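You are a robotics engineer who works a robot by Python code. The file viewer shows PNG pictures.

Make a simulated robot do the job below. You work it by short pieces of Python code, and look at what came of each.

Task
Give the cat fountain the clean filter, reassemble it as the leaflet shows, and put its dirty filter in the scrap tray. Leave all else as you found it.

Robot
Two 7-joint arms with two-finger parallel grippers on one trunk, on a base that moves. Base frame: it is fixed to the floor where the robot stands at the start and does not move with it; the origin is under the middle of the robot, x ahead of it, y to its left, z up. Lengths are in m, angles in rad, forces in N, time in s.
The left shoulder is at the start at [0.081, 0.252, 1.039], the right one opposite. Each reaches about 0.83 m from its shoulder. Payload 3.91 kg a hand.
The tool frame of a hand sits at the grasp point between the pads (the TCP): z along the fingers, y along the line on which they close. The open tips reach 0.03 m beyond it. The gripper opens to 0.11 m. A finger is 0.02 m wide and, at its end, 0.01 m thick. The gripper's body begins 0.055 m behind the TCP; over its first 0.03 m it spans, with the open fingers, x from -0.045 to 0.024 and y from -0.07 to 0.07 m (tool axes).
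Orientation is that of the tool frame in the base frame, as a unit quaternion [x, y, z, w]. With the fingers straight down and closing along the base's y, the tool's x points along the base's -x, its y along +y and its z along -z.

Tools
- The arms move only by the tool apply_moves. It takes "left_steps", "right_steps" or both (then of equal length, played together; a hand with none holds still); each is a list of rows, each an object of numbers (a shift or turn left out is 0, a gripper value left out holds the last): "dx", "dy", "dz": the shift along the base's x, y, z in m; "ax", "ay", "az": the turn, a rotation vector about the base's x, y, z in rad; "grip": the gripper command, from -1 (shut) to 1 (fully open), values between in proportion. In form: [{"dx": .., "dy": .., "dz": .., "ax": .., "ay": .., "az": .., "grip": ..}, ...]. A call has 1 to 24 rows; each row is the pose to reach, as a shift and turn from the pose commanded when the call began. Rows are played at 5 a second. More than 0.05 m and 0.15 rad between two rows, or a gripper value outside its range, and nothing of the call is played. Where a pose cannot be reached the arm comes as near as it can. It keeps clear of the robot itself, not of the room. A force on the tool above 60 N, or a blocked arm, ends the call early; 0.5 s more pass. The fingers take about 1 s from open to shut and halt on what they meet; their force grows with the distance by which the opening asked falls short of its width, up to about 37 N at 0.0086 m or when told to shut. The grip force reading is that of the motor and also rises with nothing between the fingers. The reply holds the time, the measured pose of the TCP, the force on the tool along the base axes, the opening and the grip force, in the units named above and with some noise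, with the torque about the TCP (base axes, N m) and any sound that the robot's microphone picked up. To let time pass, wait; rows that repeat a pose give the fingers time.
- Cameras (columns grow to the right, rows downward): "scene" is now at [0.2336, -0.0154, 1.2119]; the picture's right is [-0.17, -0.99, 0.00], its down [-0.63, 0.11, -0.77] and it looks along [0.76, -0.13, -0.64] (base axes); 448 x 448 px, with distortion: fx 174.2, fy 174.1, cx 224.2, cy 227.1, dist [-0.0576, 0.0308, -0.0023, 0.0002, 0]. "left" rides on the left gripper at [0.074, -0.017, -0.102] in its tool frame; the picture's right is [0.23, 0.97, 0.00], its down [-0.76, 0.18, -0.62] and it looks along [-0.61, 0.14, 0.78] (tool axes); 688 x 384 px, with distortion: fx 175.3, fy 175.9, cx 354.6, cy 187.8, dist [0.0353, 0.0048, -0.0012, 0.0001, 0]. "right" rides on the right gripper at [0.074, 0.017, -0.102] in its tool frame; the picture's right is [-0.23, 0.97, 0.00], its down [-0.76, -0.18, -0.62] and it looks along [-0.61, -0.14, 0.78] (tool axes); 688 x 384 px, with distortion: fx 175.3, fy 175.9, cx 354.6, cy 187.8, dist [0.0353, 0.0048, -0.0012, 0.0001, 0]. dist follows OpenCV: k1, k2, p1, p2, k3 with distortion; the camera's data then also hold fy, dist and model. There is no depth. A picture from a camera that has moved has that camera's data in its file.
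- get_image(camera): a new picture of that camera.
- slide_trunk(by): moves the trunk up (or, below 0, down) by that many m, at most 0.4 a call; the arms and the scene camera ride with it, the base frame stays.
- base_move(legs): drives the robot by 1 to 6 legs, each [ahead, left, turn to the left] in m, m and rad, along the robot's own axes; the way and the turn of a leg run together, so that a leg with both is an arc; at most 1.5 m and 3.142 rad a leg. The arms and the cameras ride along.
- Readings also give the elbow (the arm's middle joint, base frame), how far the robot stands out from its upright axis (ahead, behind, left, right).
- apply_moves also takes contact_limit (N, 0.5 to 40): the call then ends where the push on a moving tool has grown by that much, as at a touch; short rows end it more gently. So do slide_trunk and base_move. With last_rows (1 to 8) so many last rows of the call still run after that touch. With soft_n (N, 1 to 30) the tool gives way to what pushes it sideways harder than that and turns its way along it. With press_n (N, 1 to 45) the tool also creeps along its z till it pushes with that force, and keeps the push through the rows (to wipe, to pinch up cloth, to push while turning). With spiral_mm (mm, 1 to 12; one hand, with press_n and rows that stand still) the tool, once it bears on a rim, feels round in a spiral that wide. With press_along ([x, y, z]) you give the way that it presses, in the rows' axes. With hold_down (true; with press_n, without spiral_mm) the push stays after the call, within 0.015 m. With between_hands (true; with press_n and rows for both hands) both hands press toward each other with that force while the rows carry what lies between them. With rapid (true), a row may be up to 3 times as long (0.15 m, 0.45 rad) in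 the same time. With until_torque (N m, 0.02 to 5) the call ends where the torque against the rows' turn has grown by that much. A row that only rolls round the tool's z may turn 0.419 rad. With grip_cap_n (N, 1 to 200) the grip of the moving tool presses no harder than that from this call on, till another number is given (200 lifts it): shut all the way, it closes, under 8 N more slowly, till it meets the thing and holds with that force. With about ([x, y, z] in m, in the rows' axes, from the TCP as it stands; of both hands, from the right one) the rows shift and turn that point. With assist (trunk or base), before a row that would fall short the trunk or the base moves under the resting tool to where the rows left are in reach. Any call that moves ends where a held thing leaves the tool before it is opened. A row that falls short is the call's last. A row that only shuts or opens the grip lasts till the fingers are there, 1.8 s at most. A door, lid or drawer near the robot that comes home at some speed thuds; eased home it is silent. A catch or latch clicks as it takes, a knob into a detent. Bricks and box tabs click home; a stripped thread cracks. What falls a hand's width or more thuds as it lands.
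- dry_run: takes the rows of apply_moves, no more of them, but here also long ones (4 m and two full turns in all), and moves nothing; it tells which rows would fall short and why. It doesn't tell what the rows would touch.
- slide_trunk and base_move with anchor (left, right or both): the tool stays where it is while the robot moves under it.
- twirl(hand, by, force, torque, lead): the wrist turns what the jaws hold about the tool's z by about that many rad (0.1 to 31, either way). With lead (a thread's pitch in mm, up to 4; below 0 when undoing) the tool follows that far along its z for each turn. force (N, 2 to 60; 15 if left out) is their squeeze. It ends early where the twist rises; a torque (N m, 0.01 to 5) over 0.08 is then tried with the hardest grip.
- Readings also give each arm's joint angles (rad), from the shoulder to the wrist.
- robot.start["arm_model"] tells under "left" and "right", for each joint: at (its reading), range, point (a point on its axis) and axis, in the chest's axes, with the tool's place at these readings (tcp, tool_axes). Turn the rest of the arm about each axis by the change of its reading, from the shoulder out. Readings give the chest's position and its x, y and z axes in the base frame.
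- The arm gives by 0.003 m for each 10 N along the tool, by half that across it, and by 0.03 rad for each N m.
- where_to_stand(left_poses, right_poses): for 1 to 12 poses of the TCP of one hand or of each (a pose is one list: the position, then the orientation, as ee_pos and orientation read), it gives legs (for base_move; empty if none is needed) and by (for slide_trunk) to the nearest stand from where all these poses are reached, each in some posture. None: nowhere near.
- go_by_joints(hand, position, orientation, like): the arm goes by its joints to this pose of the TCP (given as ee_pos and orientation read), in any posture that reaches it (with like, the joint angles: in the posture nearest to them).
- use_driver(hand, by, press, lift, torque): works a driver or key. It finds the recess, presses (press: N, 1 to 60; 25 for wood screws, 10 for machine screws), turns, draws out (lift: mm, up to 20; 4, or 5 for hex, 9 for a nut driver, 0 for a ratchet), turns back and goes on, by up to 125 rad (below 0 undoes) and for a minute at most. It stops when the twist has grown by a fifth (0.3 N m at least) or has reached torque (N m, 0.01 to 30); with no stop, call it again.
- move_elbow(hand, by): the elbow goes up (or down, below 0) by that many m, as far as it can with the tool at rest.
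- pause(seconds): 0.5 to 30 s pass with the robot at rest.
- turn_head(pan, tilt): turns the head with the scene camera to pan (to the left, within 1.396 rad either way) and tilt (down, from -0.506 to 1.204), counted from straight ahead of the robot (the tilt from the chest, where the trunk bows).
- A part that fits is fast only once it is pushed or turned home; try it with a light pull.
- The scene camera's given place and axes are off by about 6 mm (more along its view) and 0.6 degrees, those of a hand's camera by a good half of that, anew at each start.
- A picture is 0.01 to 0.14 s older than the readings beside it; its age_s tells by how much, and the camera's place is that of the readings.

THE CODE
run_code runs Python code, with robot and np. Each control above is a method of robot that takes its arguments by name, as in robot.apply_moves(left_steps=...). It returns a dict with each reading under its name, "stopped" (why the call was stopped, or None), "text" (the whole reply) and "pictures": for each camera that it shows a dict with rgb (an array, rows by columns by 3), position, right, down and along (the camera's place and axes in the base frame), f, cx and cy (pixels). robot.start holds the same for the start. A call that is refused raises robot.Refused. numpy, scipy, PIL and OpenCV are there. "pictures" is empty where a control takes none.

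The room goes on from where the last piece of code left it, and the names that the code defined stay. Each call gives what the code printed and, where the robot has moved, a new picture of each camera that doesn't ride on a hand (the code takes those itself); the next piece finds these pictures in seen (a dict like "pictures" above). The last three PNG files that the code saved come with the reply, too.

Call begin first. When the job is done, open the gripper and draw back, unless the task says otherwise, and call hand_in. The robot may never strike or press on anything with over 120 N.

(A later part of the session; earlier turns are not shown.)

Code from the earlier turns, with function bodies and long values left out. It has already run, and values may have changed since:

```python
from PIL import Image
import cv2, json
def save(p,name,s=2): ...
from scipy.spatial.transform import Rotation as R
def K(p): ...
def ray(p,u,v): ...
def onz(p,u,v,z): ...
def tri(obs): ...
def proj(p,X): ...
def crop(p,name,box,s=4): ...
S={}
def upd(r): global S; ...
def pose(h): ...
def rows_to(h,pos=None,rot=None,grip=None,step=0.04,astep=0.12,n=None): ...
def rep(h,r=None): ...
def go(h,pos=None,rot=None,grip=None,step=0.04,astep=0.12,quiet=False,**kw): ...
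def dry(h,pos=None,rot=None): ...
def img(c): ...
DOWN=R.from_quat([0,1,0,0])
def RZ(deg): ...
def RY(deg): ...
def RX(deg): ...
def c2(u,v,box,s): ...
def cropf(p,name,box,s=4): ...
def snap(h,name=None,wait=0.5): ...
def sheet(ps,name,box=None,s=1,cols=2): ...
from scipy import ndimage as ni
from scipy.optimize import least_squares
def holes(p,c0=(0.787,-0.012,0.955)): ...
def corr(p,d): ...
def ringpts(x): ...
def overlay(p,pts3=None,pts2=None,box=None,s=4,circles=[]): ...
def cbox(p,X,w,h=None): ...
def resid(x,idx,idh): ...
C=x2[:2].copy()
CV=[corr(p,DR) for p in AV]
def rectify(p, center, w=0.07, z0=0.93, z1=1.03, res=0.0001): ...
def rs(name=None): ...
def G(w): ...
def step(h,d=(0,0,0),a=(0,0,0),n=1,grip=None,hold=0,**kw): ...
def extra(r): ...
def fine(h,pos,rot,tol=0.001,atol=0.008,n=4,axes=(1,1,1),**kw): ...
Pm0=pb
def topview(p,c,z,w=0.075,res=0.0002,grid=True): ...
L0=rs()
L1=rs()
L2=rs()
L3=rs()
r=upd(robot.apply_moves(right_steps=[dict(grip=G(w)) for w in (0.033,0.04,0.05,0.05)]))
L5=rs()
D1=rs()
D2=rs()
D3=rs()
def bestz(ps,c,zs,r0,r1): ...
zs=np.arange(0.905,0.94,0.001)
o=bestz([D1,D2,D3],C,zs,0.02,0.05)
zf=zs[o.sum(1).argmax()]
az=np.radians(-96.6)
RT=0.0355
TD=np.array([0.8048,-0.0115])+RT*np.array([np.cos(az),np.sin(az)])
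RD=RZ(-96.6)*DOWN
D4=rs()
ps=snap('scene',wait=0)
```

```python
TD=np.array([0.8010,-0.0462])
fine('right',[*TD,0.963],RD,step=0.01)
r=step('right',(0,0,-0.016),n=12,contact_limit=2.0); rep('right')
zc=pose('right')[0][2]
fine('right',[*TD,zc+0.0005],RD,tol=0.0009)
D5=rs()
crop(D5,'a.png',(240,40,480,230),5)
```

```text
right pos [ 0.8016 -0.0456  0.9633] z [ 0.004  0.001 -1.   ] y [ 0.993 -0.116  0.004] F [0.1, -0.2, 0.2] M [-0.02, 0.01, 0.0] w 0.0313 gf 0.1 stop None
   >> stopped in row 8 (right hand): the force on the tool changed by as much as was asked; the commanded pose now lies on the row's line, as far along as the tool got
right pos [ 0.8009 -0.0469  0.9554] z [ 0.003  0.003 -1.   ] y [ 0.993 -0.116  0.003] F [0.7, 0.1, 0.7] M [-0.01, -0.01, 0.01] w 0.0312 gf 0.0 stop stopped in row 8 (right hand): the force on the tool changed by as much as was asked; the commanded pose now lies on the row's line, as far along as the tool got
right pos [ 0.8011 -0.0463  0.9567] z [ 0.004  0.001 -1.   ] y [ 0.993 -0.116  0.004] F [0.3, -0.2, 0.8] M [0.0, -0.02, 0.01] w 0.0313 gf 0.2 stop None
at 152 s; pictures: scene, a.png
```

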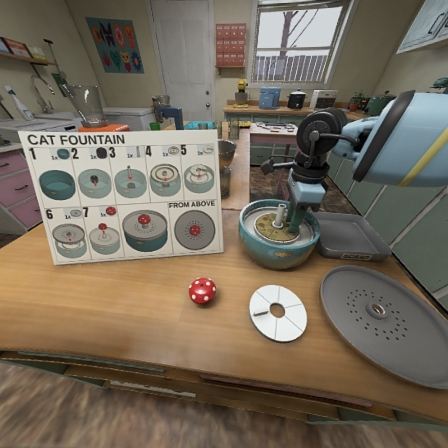

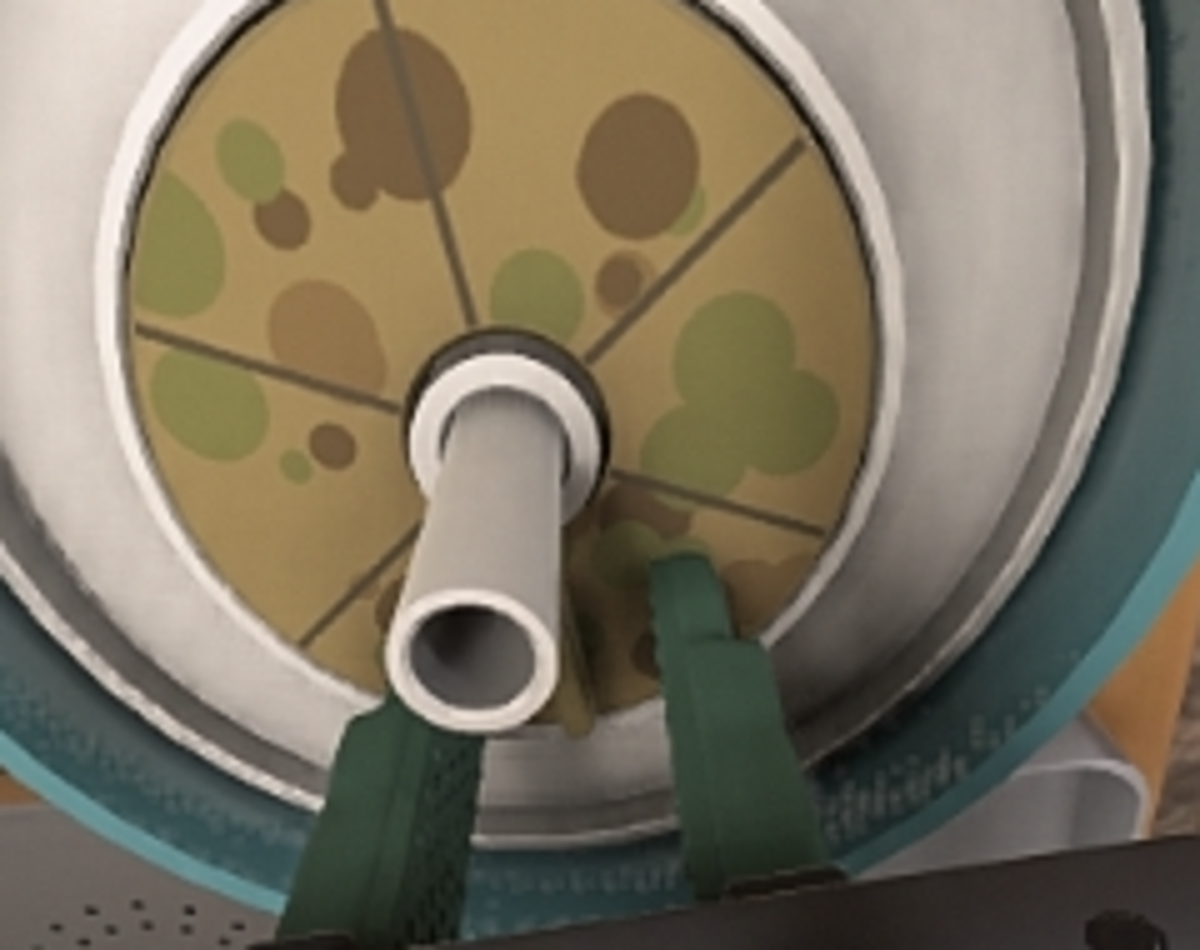

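```python
step('right',(0,0,-0.0007),hold=1)
r=upd(robot.apply_moves(right_steps=[dict(grip=G(w)) for w in (0.02,0.012)]+[dict(grip=-1)]*3,grip_cap_n=25)); extra(r); rep('right')
D6=rs(); DIRTY0=pose('right')
for i in range(6):
    p,q=pose('right'); e=(TD-p[:2])*0.4
    r=step('right',(*e,0.003),hold=2); print(S['right_ee_pos'],S['right_force'],S['right_moment'],S['right_grip_width'])
    if np.linalg.norm(S['right_force'])>5: break
D7=rs(); ps=snap('scene',wait=0)
sheet([D6,D7],'a.png',(220,0,480,240),3,2)
crop(ps,'b.png',(220,160,350,280),7)
```

```text
right pos [ 0.8009 -0.0461  0.9552] z [ 0.004  0.001 -1.   ] y [ 0.993 -0.116  0.004] F [-0.8, 0.3, 1.0] M [-0.04, 0.03, 0.02] w 0.005 gf 23.6 stop None
[0.8008, -0.0463, 0.9575] [-0.7, -0.6, -0.4] [0.01, -0.01, 0.0] 0.005
[0.8011, -0.0459, 0.9615] [-0.3, 1.1, 0.0] [-0.03, 0.02, 0.04] 0.005
[0.8008, -0.0469, 0.9651] [1.0, -0.1, -1.2] [-0.01, 0.02, 0.0] 0.005
[0.8017, -0.0465, 0.9677] [-0.3, 0.3, -0.3] [-0.03, 0.01, 0.0] 0.005
[0.8006, -0.0454, 0.9712] [-0.9, 0.2, -0.2] [-0.01, 0.02, 0.0] 0.005
[0.8012, -0.0463, 0.9725] [-0.2, -0.9, -0.4] [-0.06, -0.02, -0.01] 0.005
at 159 s; pictures: scene, a.png, b.png
```

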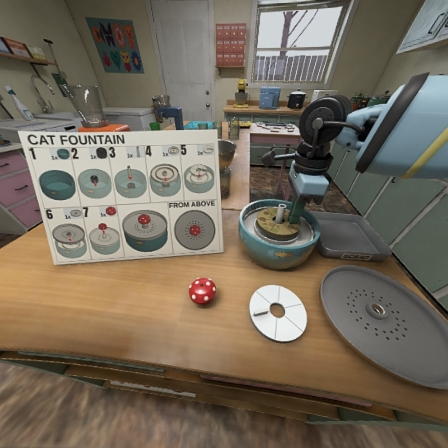

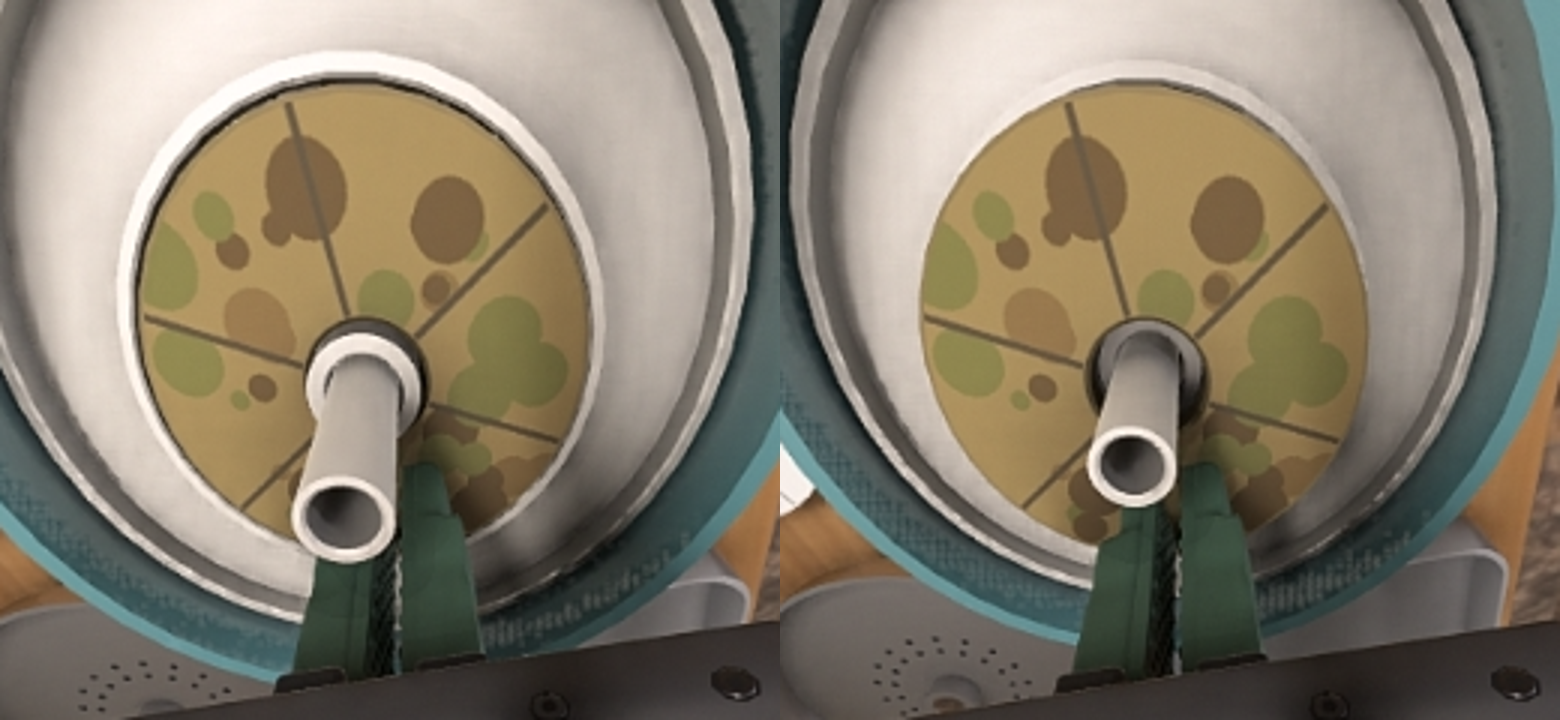

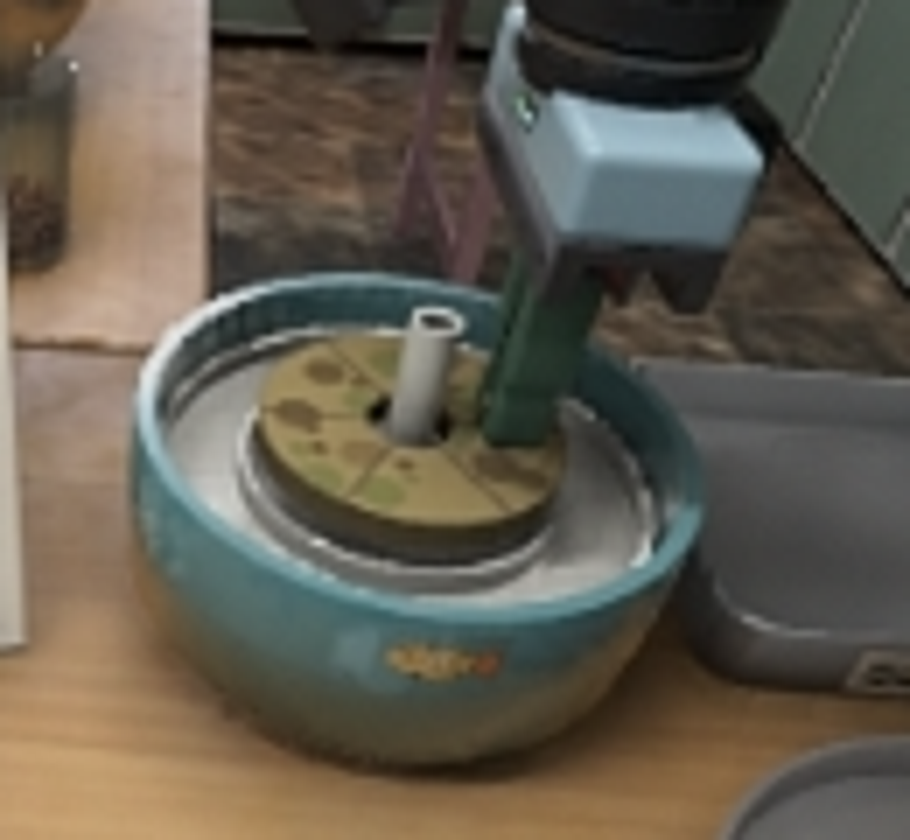

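```python
for i in range(4):
    p,q=pose('right'); e=(TD-p[:2])*0.4
    r=step('right',(*e,0.02),n=3); print(S['right_ee_pos'],S['right_force'])
    if np.linalg.norm(S['right_force'])>5: raise SystemExit
D8=rs()
TC=np.array([0.818,-0.222]); off=TD-np.array([0.8052,-0.0106])
go('right',[*(TC+off),1.05],RD,step=0.025)
D9=rs(); ps=snap('scene',wait=0)
ims=[topview(p,TC,0.892,0.12,0.0005) for p in (D9,CV[4],CV[7],D3,CV[1],ps)]
Image.fromarray(np.vstack([np.hstack(ims[:3]),np.hstack(ims[3:])])).save('a.png')
save(D9,'b.png',2)
```

```text
[0.8007, -0.0449, 0.9948] [0.5, -0.4, -0.4]
[0.8016, -0.0464, 1.0135] [-0.5, -0.2, -0.3]
[0.8006, -0.0455, 1.0347] [-0.5, 0.5, -0.3]
[0.8001, -0.0475, 1.0528] [-0.5, -0.4, -0.6]
right pos [ 0.8137 -0.2608  1.0497] z [ 0.  0. -1.] y [ 0.994 -0.113  0.   ] F [0.0, -0.1, -0.4] M [-0.02, 0.01, 0.0] w 0.005 gf 23.0 stop None
at 166 s; pictures: scene, a.png, b.png
```

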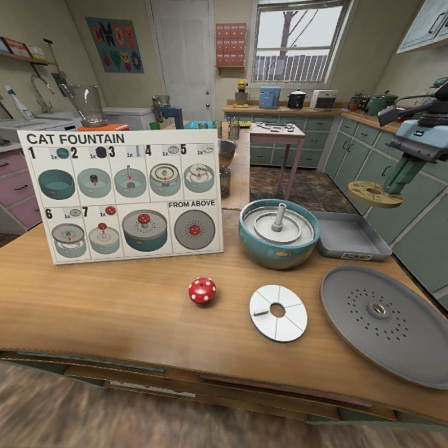

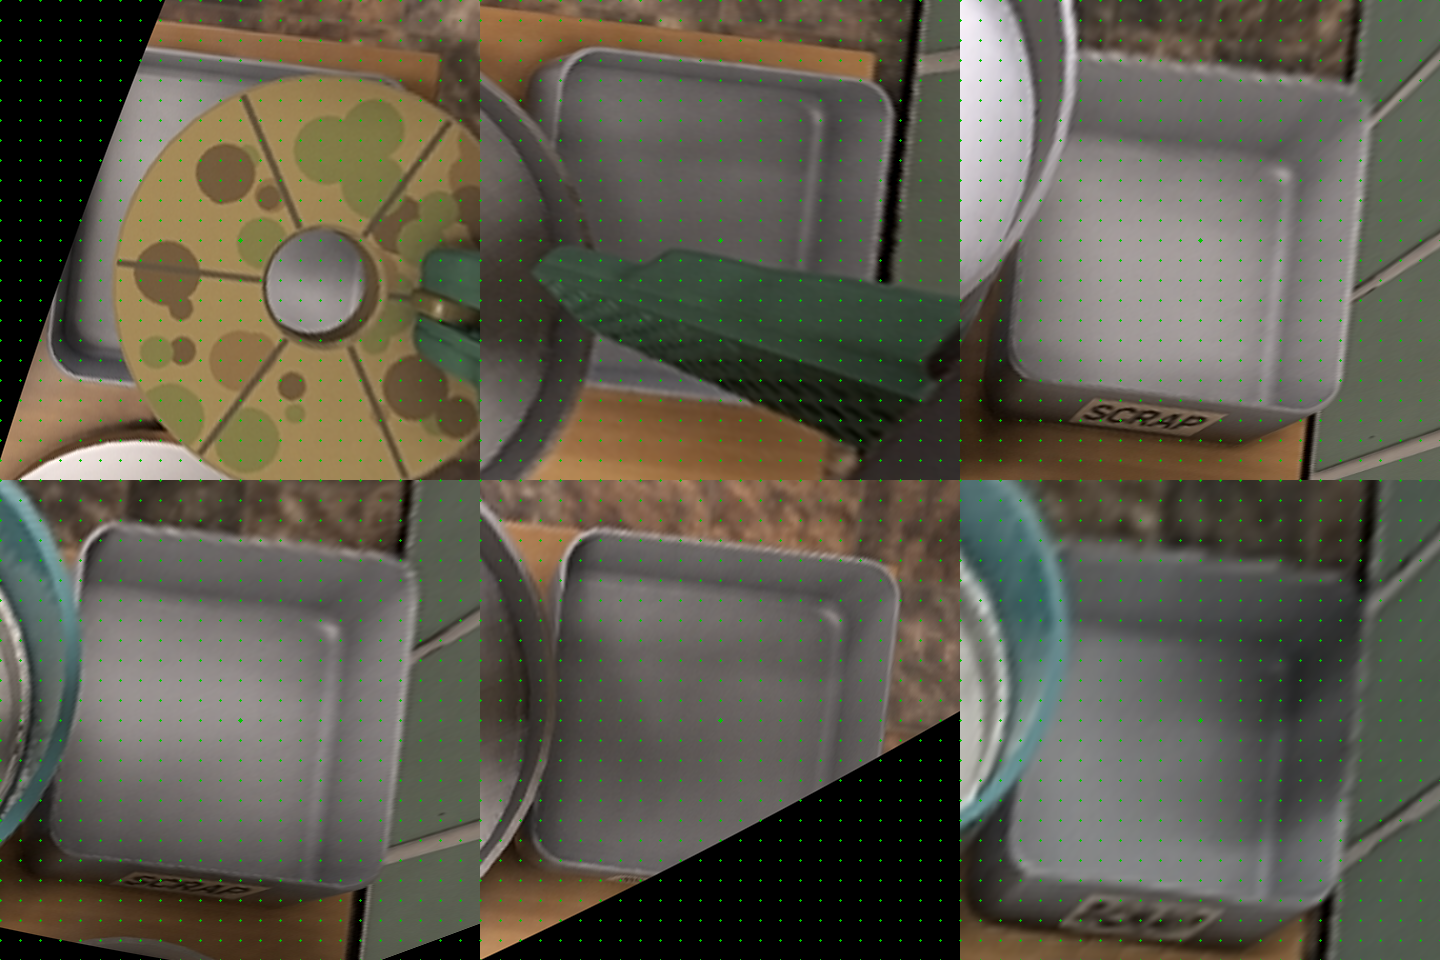

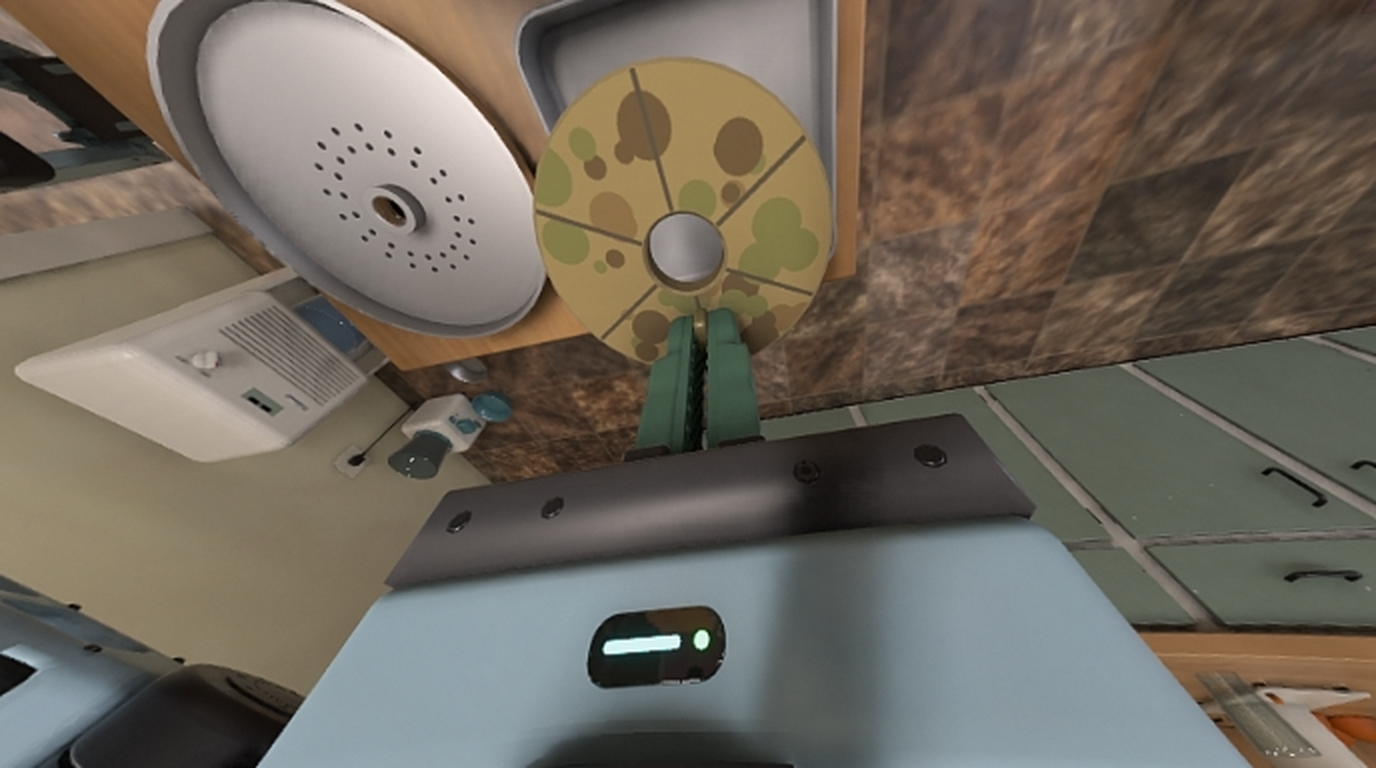

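```python
TC=np.array([0.824,-0.2185])
go('right',[*(TC+off),1.0],RD,step=0.02)
fine('right',[*(TC+off),0.945],RD,step=0.015,tol=0.002)
Da=rs()
r=step('right',(0,0,-0.05),n=24,contact_limit=2.0); rep('right')
upd(robot.pause(seconds=0.6)); print(S['right_mean force'])
Db=rs(); sheet([Da,Db],'a.png',(160,0,560,240),2,2)
```

```text
right pos [ 0.8206 -0.2522  0.9996] z [ 0.  0. -1.] y [ 0.993 -0.116  0.   ] F [-0.3, -0.5, -1.4] M [0.02, 0.02, 0.02] w 0.005 gf 23.9 stop None
right pos [ 0.8191 -0.2527  0.9452] z [-0.006  0.    -1.   ] y [ 0.994 -0.113 -0.006] F [0.1, -0.9, -0.1] M [0.02, 0.04, 0.02] w 0.005 gf 23.7 stop None
   >> stopped in row 20 (right hand): the force on the tool changed by as much as was asked; the commanded pose now lies on the row's line, as far along as the tool got
right pos [ 0.8189 -0.2532  0.9059] z [-0.006  0.    -1.   ] y [ 0.994 -0.113 -0.006] F [0.3, -0.5, -0.2] M [0.02, -0.03, -0.02] w 0.005 gf 23.7 stop stopped in row 20 (right hand): the force on the tool changed by as much as was asked; the commanded pose now lies on the row's line, as far along as the tool got
[-0.27, -0.13, 0.08]
at 175 s; pictures: scene, a.png
```

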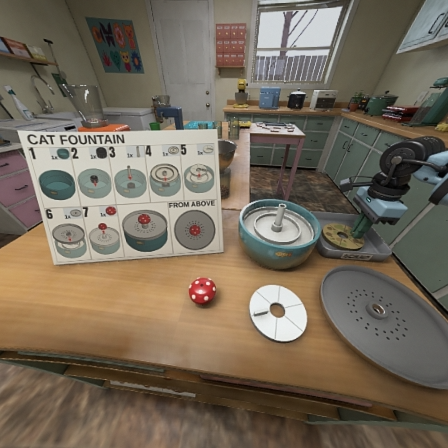

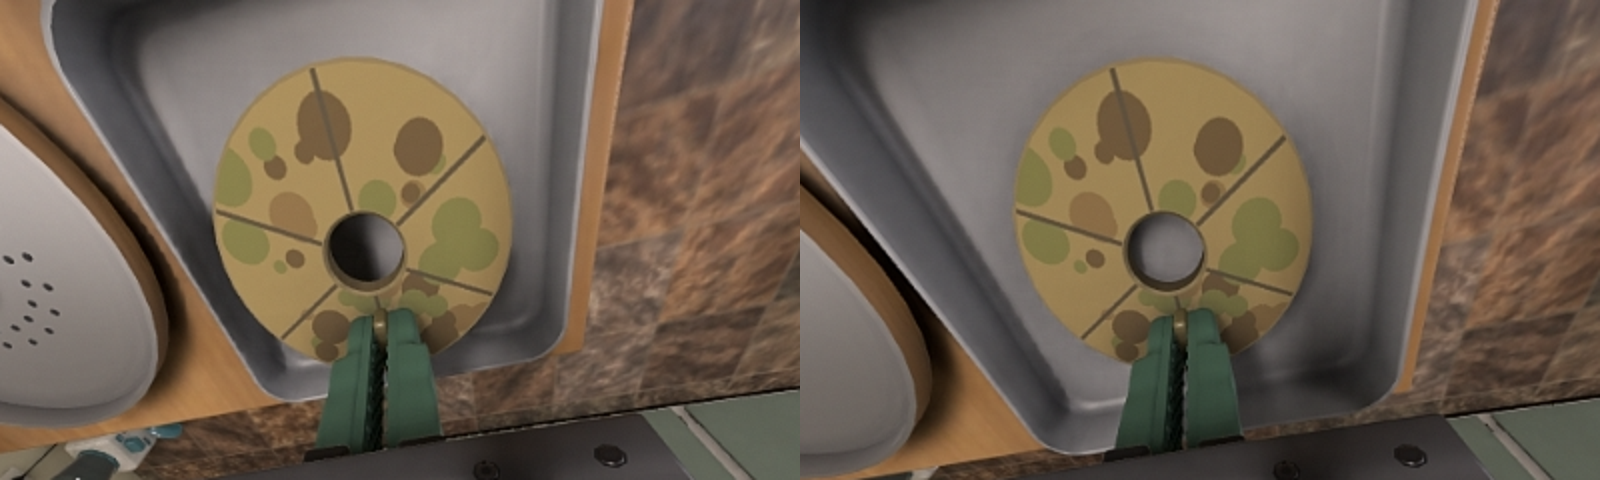

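```python
r=upd(robot.apply_moves(right_steps=[dict(grip=G(w)) for w in (0.012,0.02,0.03,0.03)])); extra(r); rep('right')
step('right',(0,0,0.13),n=6); Dc=rs()
FC=np.array([0.6108,0.0221]); azc=np.radians(102.2)
TN=FC+RT*np.array([np.cos(azc),np.sin(azc)]); RN=RZ(102.2)*DOWN
go('right',[0.68,-0.08,1.04],RZ(-170)*DOWN)
print(S['right_joint angles'])
dry('right',[*TN,1.0],RN); dry('right',[*TN,0.9],RN)
save(Dc,'a.png',2)
```

```text
right pos [ 0.819  -0.2531  0.906 ] z [-0.006  0.    -1.   ] y [ 0.994 -0.11  -0.006] F [0.0, -0.7, 0.1] M [0.02, 0.02, -0.03] w 0.0303 gf 0.1 stop None
right pos [ 0.6775 -0.0805  1.0398] z [ 0.002 -0.002 -1.   ] y [ 0.173 -0.985  0.002] F [-0.9, 0.1, 1.2] M [0.03, 0.0, 0.01] w 0.0303 gf 0.1 stop None
[2.752, 0.768, -1.716, 1.878, -1.089, 1.7, 0.941]
every row is in reach
every row is in reach
at 182 s; pictures: scene, a.png
```

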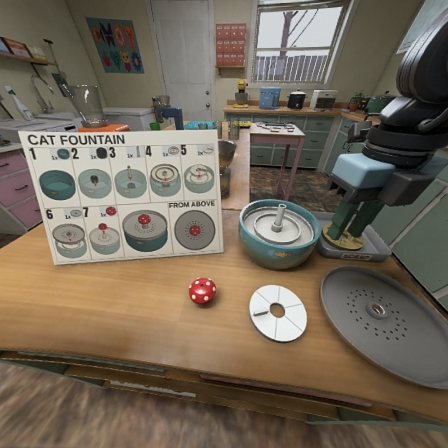

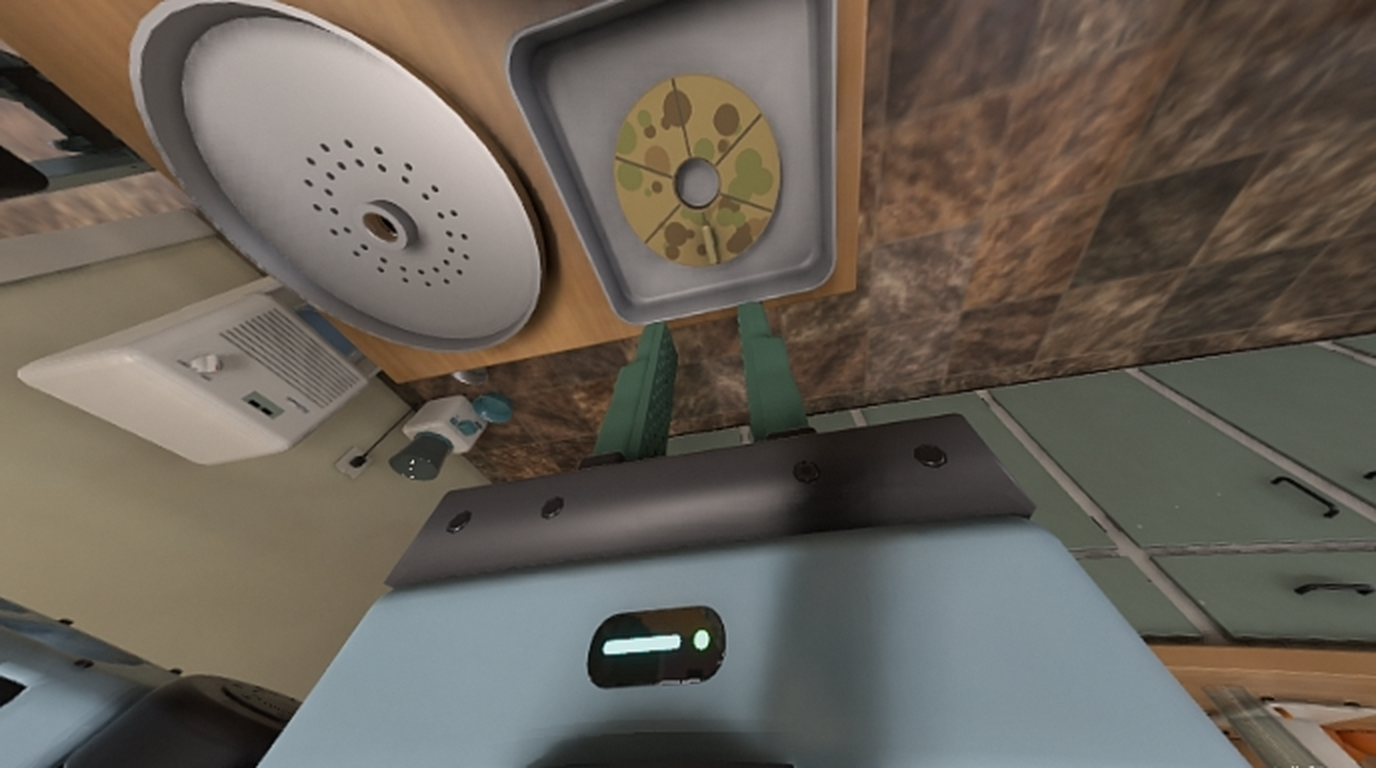

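```python
go('right',[*TN,1.0],RN)
fine('right',[*TN,0.925],RN,step=0.02)
N1=rs(); print(S['right_joint angles'])
Image.fromarray(topview(N1,FC,0.872,0.07,0.0002)).save('a.png')
crop(N1,'b.png',(220,0,480,240),4)
```

```text
right pos [0.6023 0.0574 1.0012] z [ 0.002 -0.001 -1.   ] y [-0.979 -0.205 -0.001] F [1.3, -0.3, -0.2] M [0.01, 0.0, 0.02] w 0.0303 gf 0.0 stop None
right pos [0.601  0.0561 0.9259] z [-0.003 -0.    -1.   ] y [-0.976 -0.216  0.003] F [0.9, -0.1, 1.0] M [0.0, -0.03, 0.01] w 0.0303 gf 0.0 stop None
[2.604, 0.452, -1.747, 2.124, -1.216, 1.389, 2.964]
at 189 s; pictures: scene, a.png, b.png
```

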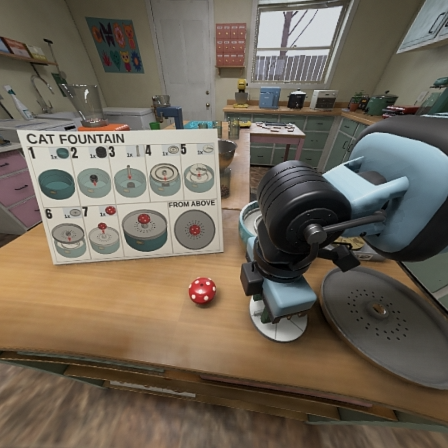

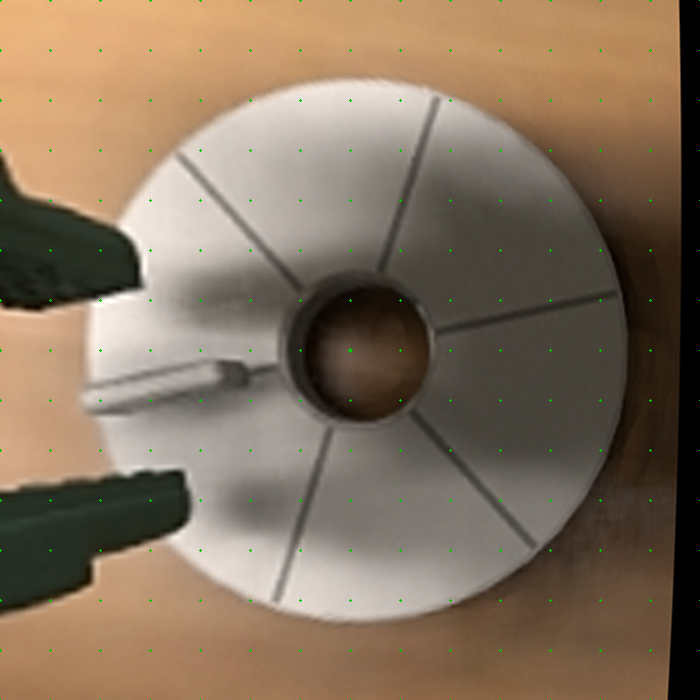

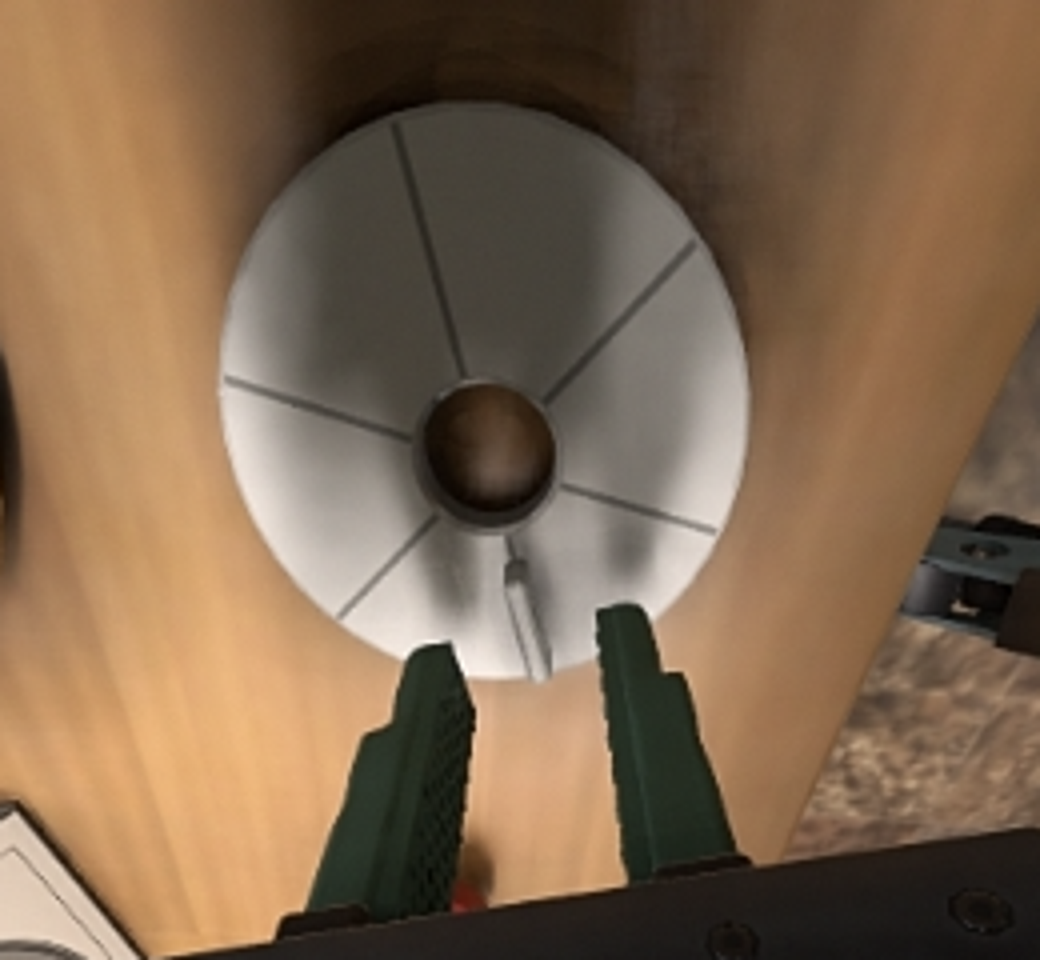

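```python
TN=np.array([0.6033,0.0557])
fine('right',[*TN,0.911],RN,step=0.01)
r=step('right',(0,0,-0.016),n=12,contact_limit=2.0); rep('right')
zc=pose('right')[0][2]
fine('right',[*TN,zc],RN,tol=0.0009)
N2=rs()
r=upd(robot.apply_moves(right_steps=[dict(grip=G(w)) for w in (0.02,0.012)]+[dict(grip=-1)]*3,grip_cap_n=25)); extra(r); rep('right')
N3=rs()
step('right',(0,0,0.03),n=5); rep('right')
N4=rs()
sheet([N2,N3,N4,D7],'a.png',(220,0,480,240),2.5,2)
```

```text
right pos [0.6039 0.0552 0.9107] z [-0.002  0.001 -1.   ] y [-0.977 -0.214  0.001] F [0.2, 0.4, 1.3] M [0.0, 0.01, 0.01] w 0.0303 gf 0.0 stop None
   >> stopped in row 9 (right hand): the force on the tool changed by as much as was asked; the commanded pose now lies on the row's line, as far along as the tool got
right pos [0.6047 0.0562 0.9009] z [-0.001 -0.002 -1.   ] y [-0.977 -0.214  0.002] F [0.8, -0.1, 0.5] M [0.0, 0.0, -0.01] w 0.0303 gf 0.3 stop stopped in row 9 (right hand): the force on the tool changed by as much as was asked; the commanded pose now lies on the row's line, as far along as the tool got
right pos [0.6029 0.0572 0.9015] z [ 0. -0. -1.] y [-0.977 -0.214  0.   ] F [-5.9, -2.4, 13.1] M [-0.04, 0.0, -0.07] w 0.0298 gf 0.1 stop None
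right pos [0.6045 0.0554 0.9006] z [ 0.004  0.005 -1.   ] y [-0.979 -0.204 -0.005] F [-0.5, -0.1, 12.1] M [-0.08, 0.07, 0.01] w 0.005 gf 22.5 stop None
right pos [0.6049 0.058  0.9268] z [ 0.004  0.005 -1.   ] y [-0.979 -0.205 -0.005] F [-0.8, -0.7, -0.1] M [0.03, 0.0, -0.02] w 0.005 gf 23.4 stop None
at 201 s; pictures: scene, a.png
```

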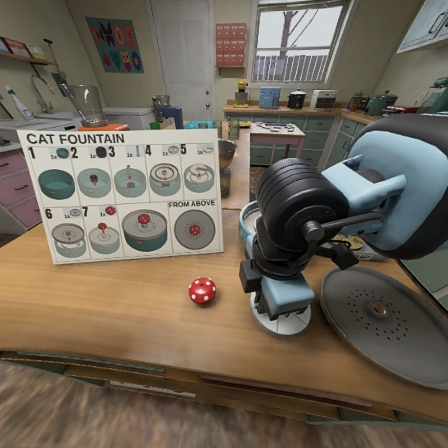

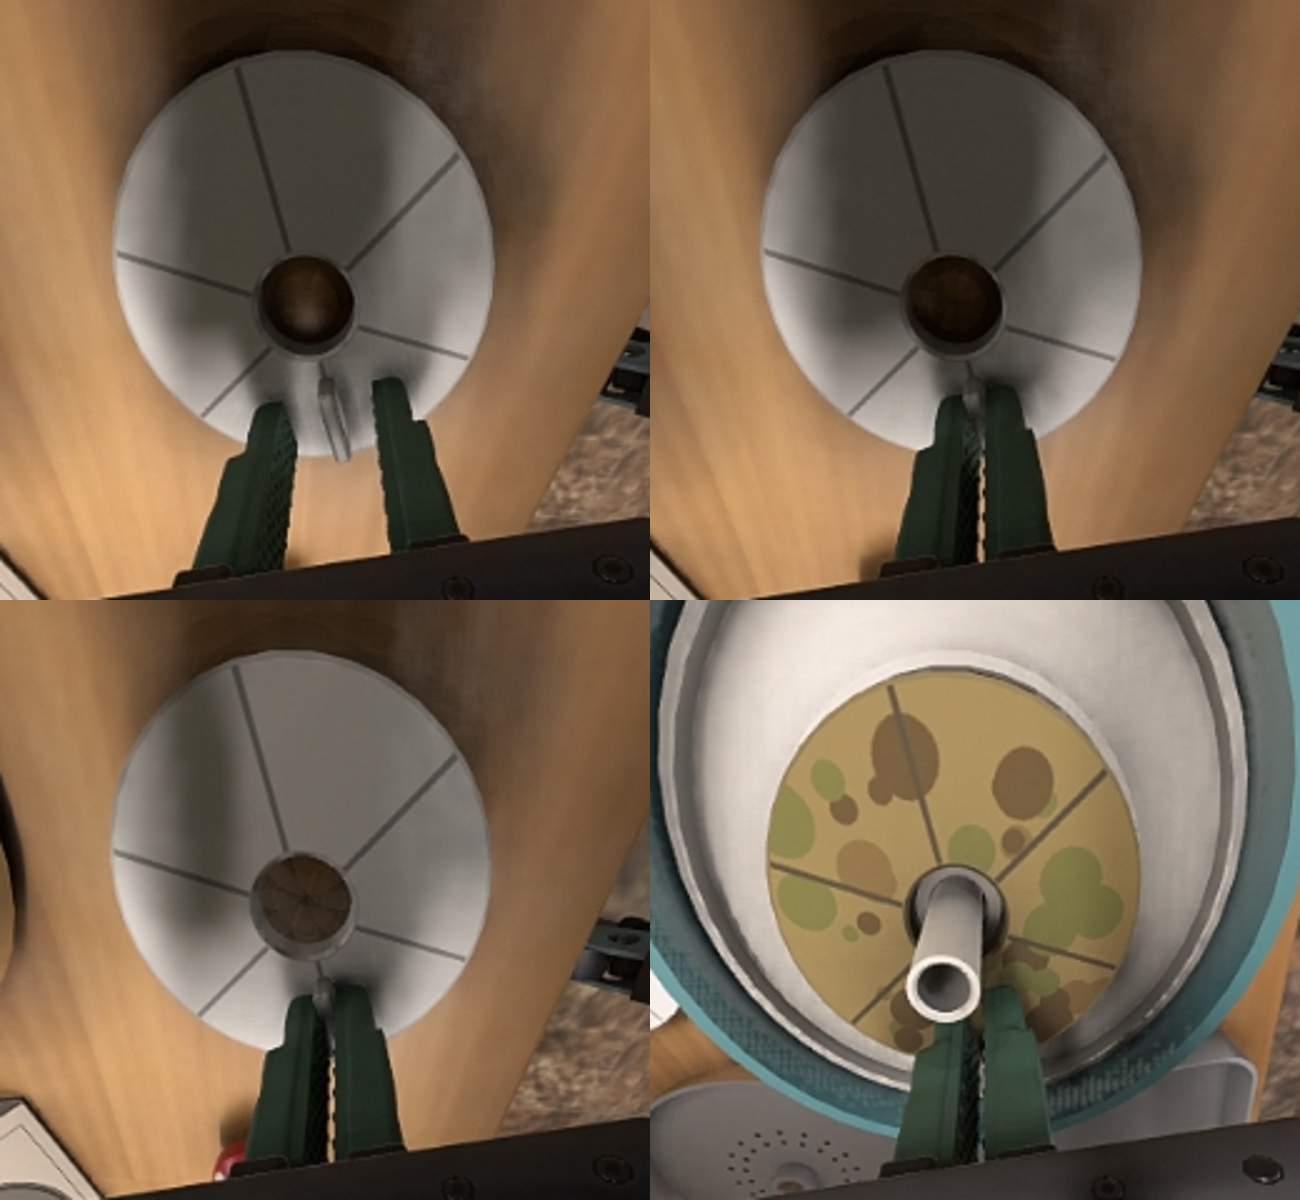

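```python
def toolcam(p):
    Rq=R.from_quat(p['q']).inv(); q=dict(p)
    F=np.diag([-1,1,-1.])   # tool frame shown as DOWN: x fwd,z up
    q['position']=F@Rq.apply(p['position']-p['tcp'])
    for k in('right','down','along'): q[k]=F@Rq.apply(p[k])
    return q
def fitcirc(p,c0,z0,r,fitz=True,span=(0,360),sign=0,w=0.003):
    g=cv2.GaussianBlur(p['rgb'].astype(np.float32),(0,0),0.6)
    c=np.array([*c0,z0],float)
    for it in range(3):
        pts=[]
        for a in np.radians(np.arange(span[0],span[1],3)):
            rr=r+np.linspace(-w,w,41)
            uv=proj(p,np.c_[c[0]+rr*np.cos(a),c[1]+rr*np.sin(a),np.full(41,c[2])]).astype(np.float32)
            pr=np.stack([ni.map_coordinates(g[...,k],[uv[:,1],uv[:,0]],order=1) for k in range(3)],1)
            d=np.linalg.norm(np.gradient(pr,axis=0),axis=1) if sign==0 else sign*np.gradient(pr.mean(1))
            j=d.argmax()
            if 0<j<40: pts.append(uv[j])
        rays=[ray(p,*u) for u in pts]
        def res(x):
            z=x[2] if fitz else z0
            return np.array([np.hypot(*((o+d*(z-o[2])/d[2])[:2]-x[:2]))-r for o,d in rays])*1000
        s=least_squares(res,c,loss='cauchy',f_scale=0.3); c=s.x.copy()
        if not fitz: c[2]=z0
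    return c,np.median(np.abs(s.fun)).round(2),len(pts)
for nm,p in (('clean',N4),('dirty',Db),('dirty',D9)):
    t=toolcam(p); print(nm,t['position'],fitcirc(t,(-0.037,0),-0.031,0.055,span=(35,325)))
Image.fromarray(np.hstack([topview(toolcam(p),(-0.0355,0),-0.0305,0.065,0.0002) for p in (N4,D6)])).save('a.png')
```

```text
clean [-0.0774  0.0206  0.1025] (array([-0.0366, -0.0006, -0.0326]), np.float64(0.16), 97)
dirty [-0.0786  0.0228  0.1029] (array([-0.0342,  0.0013, -0.0319]), np.float64(0.24), 95)
dirty [-0.0799  0.0228  0.1017] (array([-0.0354,  0.0014, -0.0326]), np.float64(0.15), 95)
at 201 s; pictures: a.png
```

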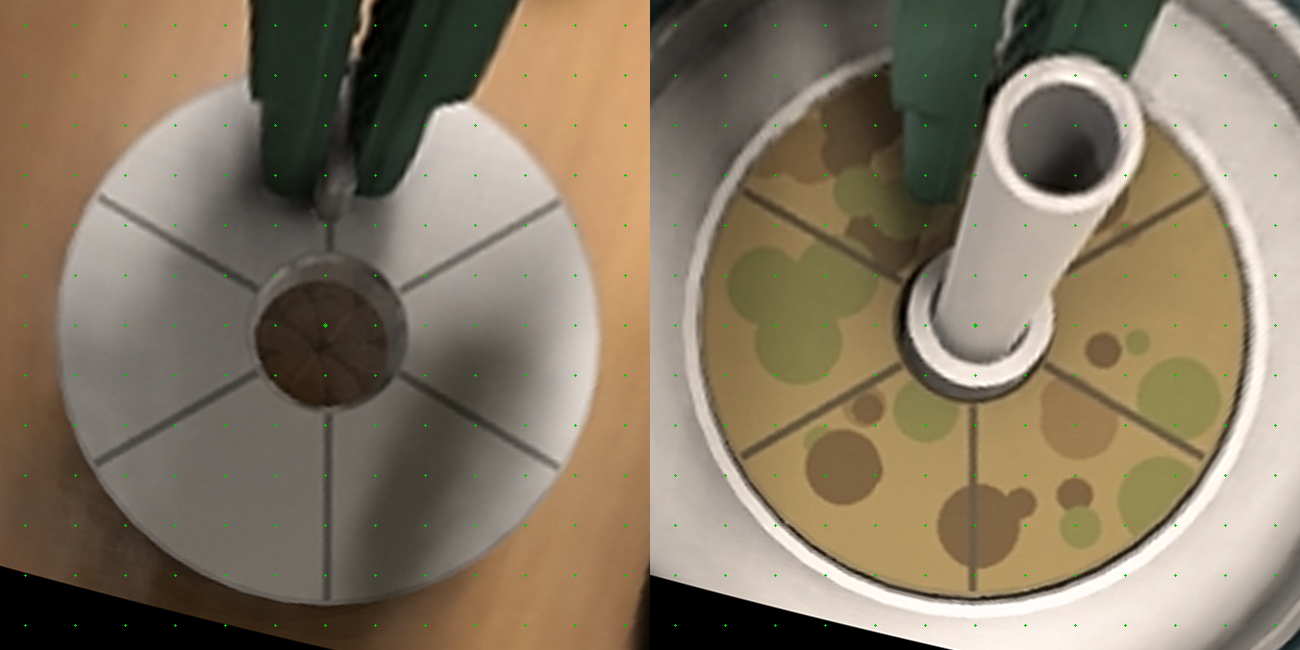

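```python
allp=[p for p in CV[:8]+[Pm0,L0,L1,L2,L3,D1,D2,D3,D4,D5,D6,D7,D8,D9,Da,Db,N1,N2,N3,N4]]
tc=[toolcam(p) for p in allp]
pos=np.array([t['position'] for t in tc]); print(pos.mean(0),pos.std(0))
Rs=R.from_matrix([np.stack([t['right'],t['down'],t['along']],1) for t in tc]); Rm=Rs.mean(); print((Rm.inv()*Rs).as_rotvec().std(0))
def tcam(p):
    q=dict(p); q['position']=pos_m; q['right'],q['down'],q['along']=Rm.as_matrix().T; return q
pos_m=pos.mean(0)
for nm,p in (('clean',N4),('dirty',Db),('dirty',D9),('dirty',D8)):
    print(nm,fitcirc(tcam(p),(-0.036,0),-0.032,0.055,span=(35,325)))
go('right',[0.62,0.04,1.05],RN,step=0.03)
go('right',[0.68,-0.03,1.055],RZ(-180)*DOWN)
go('right',[0.72,-0.045,1.055],RD)
print(S['right_joint angles'])
N5=rs()
print(fitcirc(tcam(N5),(-0.036,0),-0.032,0.055,span=(35,325)))
save(N5,'a.png',2)
```

```text
[-0.0779  0.0218  0.1022] [0.0011 0.0011 0.0008]
[0.0015 0.0015 0.0014]
clean (array([-0.0367,  0.0006, -0.0328]), np.float64(0.16), 97)
dirty (array([-0.0334,  0.0006, -0.0328]), np.float64(0.19), 95)
dirty (array([-0.0335,  0.0004, -0.0321]), np.float64(0.15), 95)
dirty (array([-0.0336,  0.0005, -0.0323]), np.float64(0.16), 93)
right pos [0.622  0.0386 1.0512] z [-0.004  0.001 -1.   ] y [-0.977 -0.214  0.004] F [0.9, -0.2, -0.4] M [0.04, 0.02, -0.01] w 0.005 gf 22.6 stop None
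right pos [ 0.6787 -0.0302  1.0537] z [ 0.002  0.    -1.   ] y [ 0. -1.  0.] F [0.0, 0.3, 0.0] M [0.03, 0.0, 0.01] w 0.005 gf 22.6 stop None
right pos [ 0.7198 -0.0452  1.0568] z [-0.001  0.001 -1.   ] y [ 0.993 -0.117 -0.001] F [1.3, 0.3, 0.2] M [-0.02, -0.01, 0.0] w 0.005 gf 22.9 stop None
[2.552, 0.602, -1.456, 1.646, -1.211, 1.871, -0.332]
(array([-0.0367,  0.0004, -0.0321]), np.float64(0.15), 96)
at 209 s; pictures: scene, a.png
```

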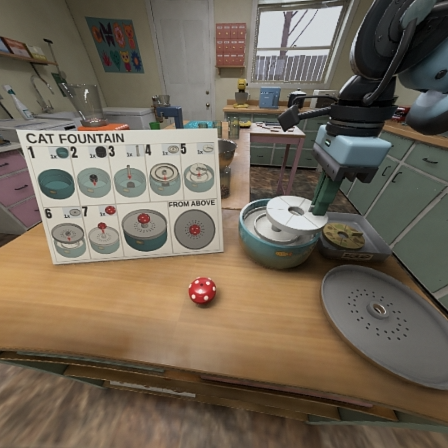

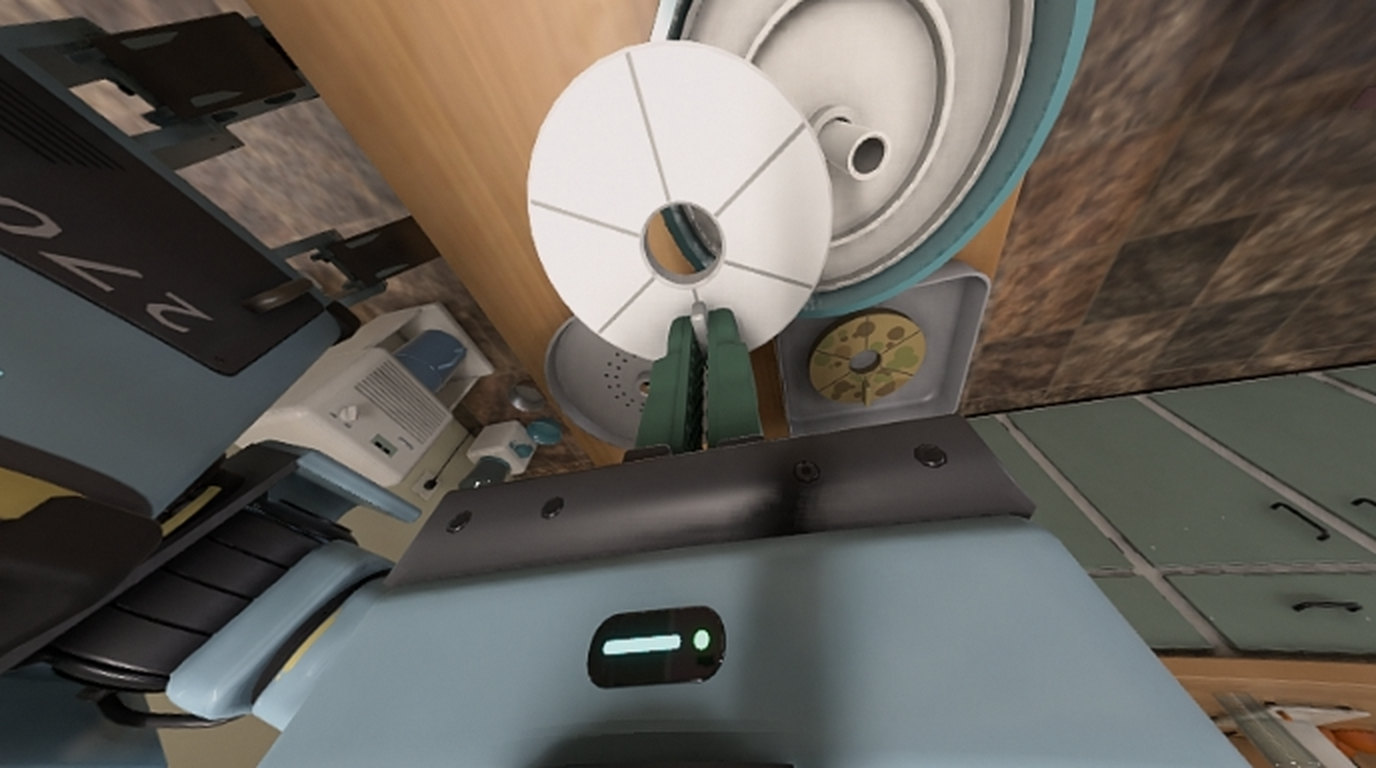

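```python
TI=np.array([0.8005,-0.0493])
go('right',[*TI,1.055],RD,step=0.02)
fine('right',[*TI,1.036],RD,step=0.01)
N6=rs()
def tube_in_tool(p):
    t=tcam(p); z=0.984-p['tcp'][2]
    guess=np.diag([-1,1,-1.])@R.from_quat(p['q']).inv().apply(np.array([*C,0.984])-p['tcp'])
    return t,guess
crop(N6,'a.png',(260,20,440,200),5)
r=step('right',(0,0,-0.054),n=18,contact_limit=2.0); rep('right')
N7=rs()
t,g=tube_in_tool(N7); print('guess',g)
print('tube inner',fitcirc(t,g[:2],g[2],0.0062,fitz=False,sign=1,w=0.002))
print('filter',fitcirc(t,(-0.036,0),-0.032,0.055,span=(35,325)))
for p in (D6,D7):
    t,g=tube_in_tool(p); print('old tube',g,fitcirc(t,g[:2],g[2],0.0062,fitz=False,sign=1,w=0.002))
crop(N7,'b.png',(220,0,480,240),4)
```

```text
right pos [ 0.8001 -0.0489  1.0524] z [ 0.003 -0.    -1.   ] y [ 0.994 -0.11   0.003] F [0.3, 0.1, 0.2] M [0.03, 0.01, 0.0] w 0.005 gf 23.4 stop None
right pos [ 0.8005 -0.0498  1.0367] z [-0.004 -0.001 -1.   ] y [ 0.993 -0.119 -0.004] F [-0.3, -0.5, 0.1] M [-0.04, -0.01, 0.01] w 0.005 gf 22.5 stop None
right pos [ 0.8016 -0.0482  0.982 ] z [ 0.003  0.008 -1.   ] y [ 0.993 -0.119  0.002] F [0.4, 0.1, 0.7] M [0.0, -0.01, 0.01] w 0.005 gf 23.2 stop None
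guess [-0.0362 -0.0011  0.0014]
tube inner (array([-0.0361,  0.0008,  0.0014]), np.float64(0.11), 120)
filter (array([-0.0368,  0.0004, -0.0321]), np.float64(0.14), 95)
old tube [-0.0343  0.      0.0287] (array([-0.0332,  0.    ,  0.0287]), np.float64(0.1), 120)
old tube [-0.0345 -0.0004  0.0114] (array([-0.0337,  0.0002,  0.0114]), np.float64(0.1), 120)
at 217 s; pictures: scene, a.png, b.png
```

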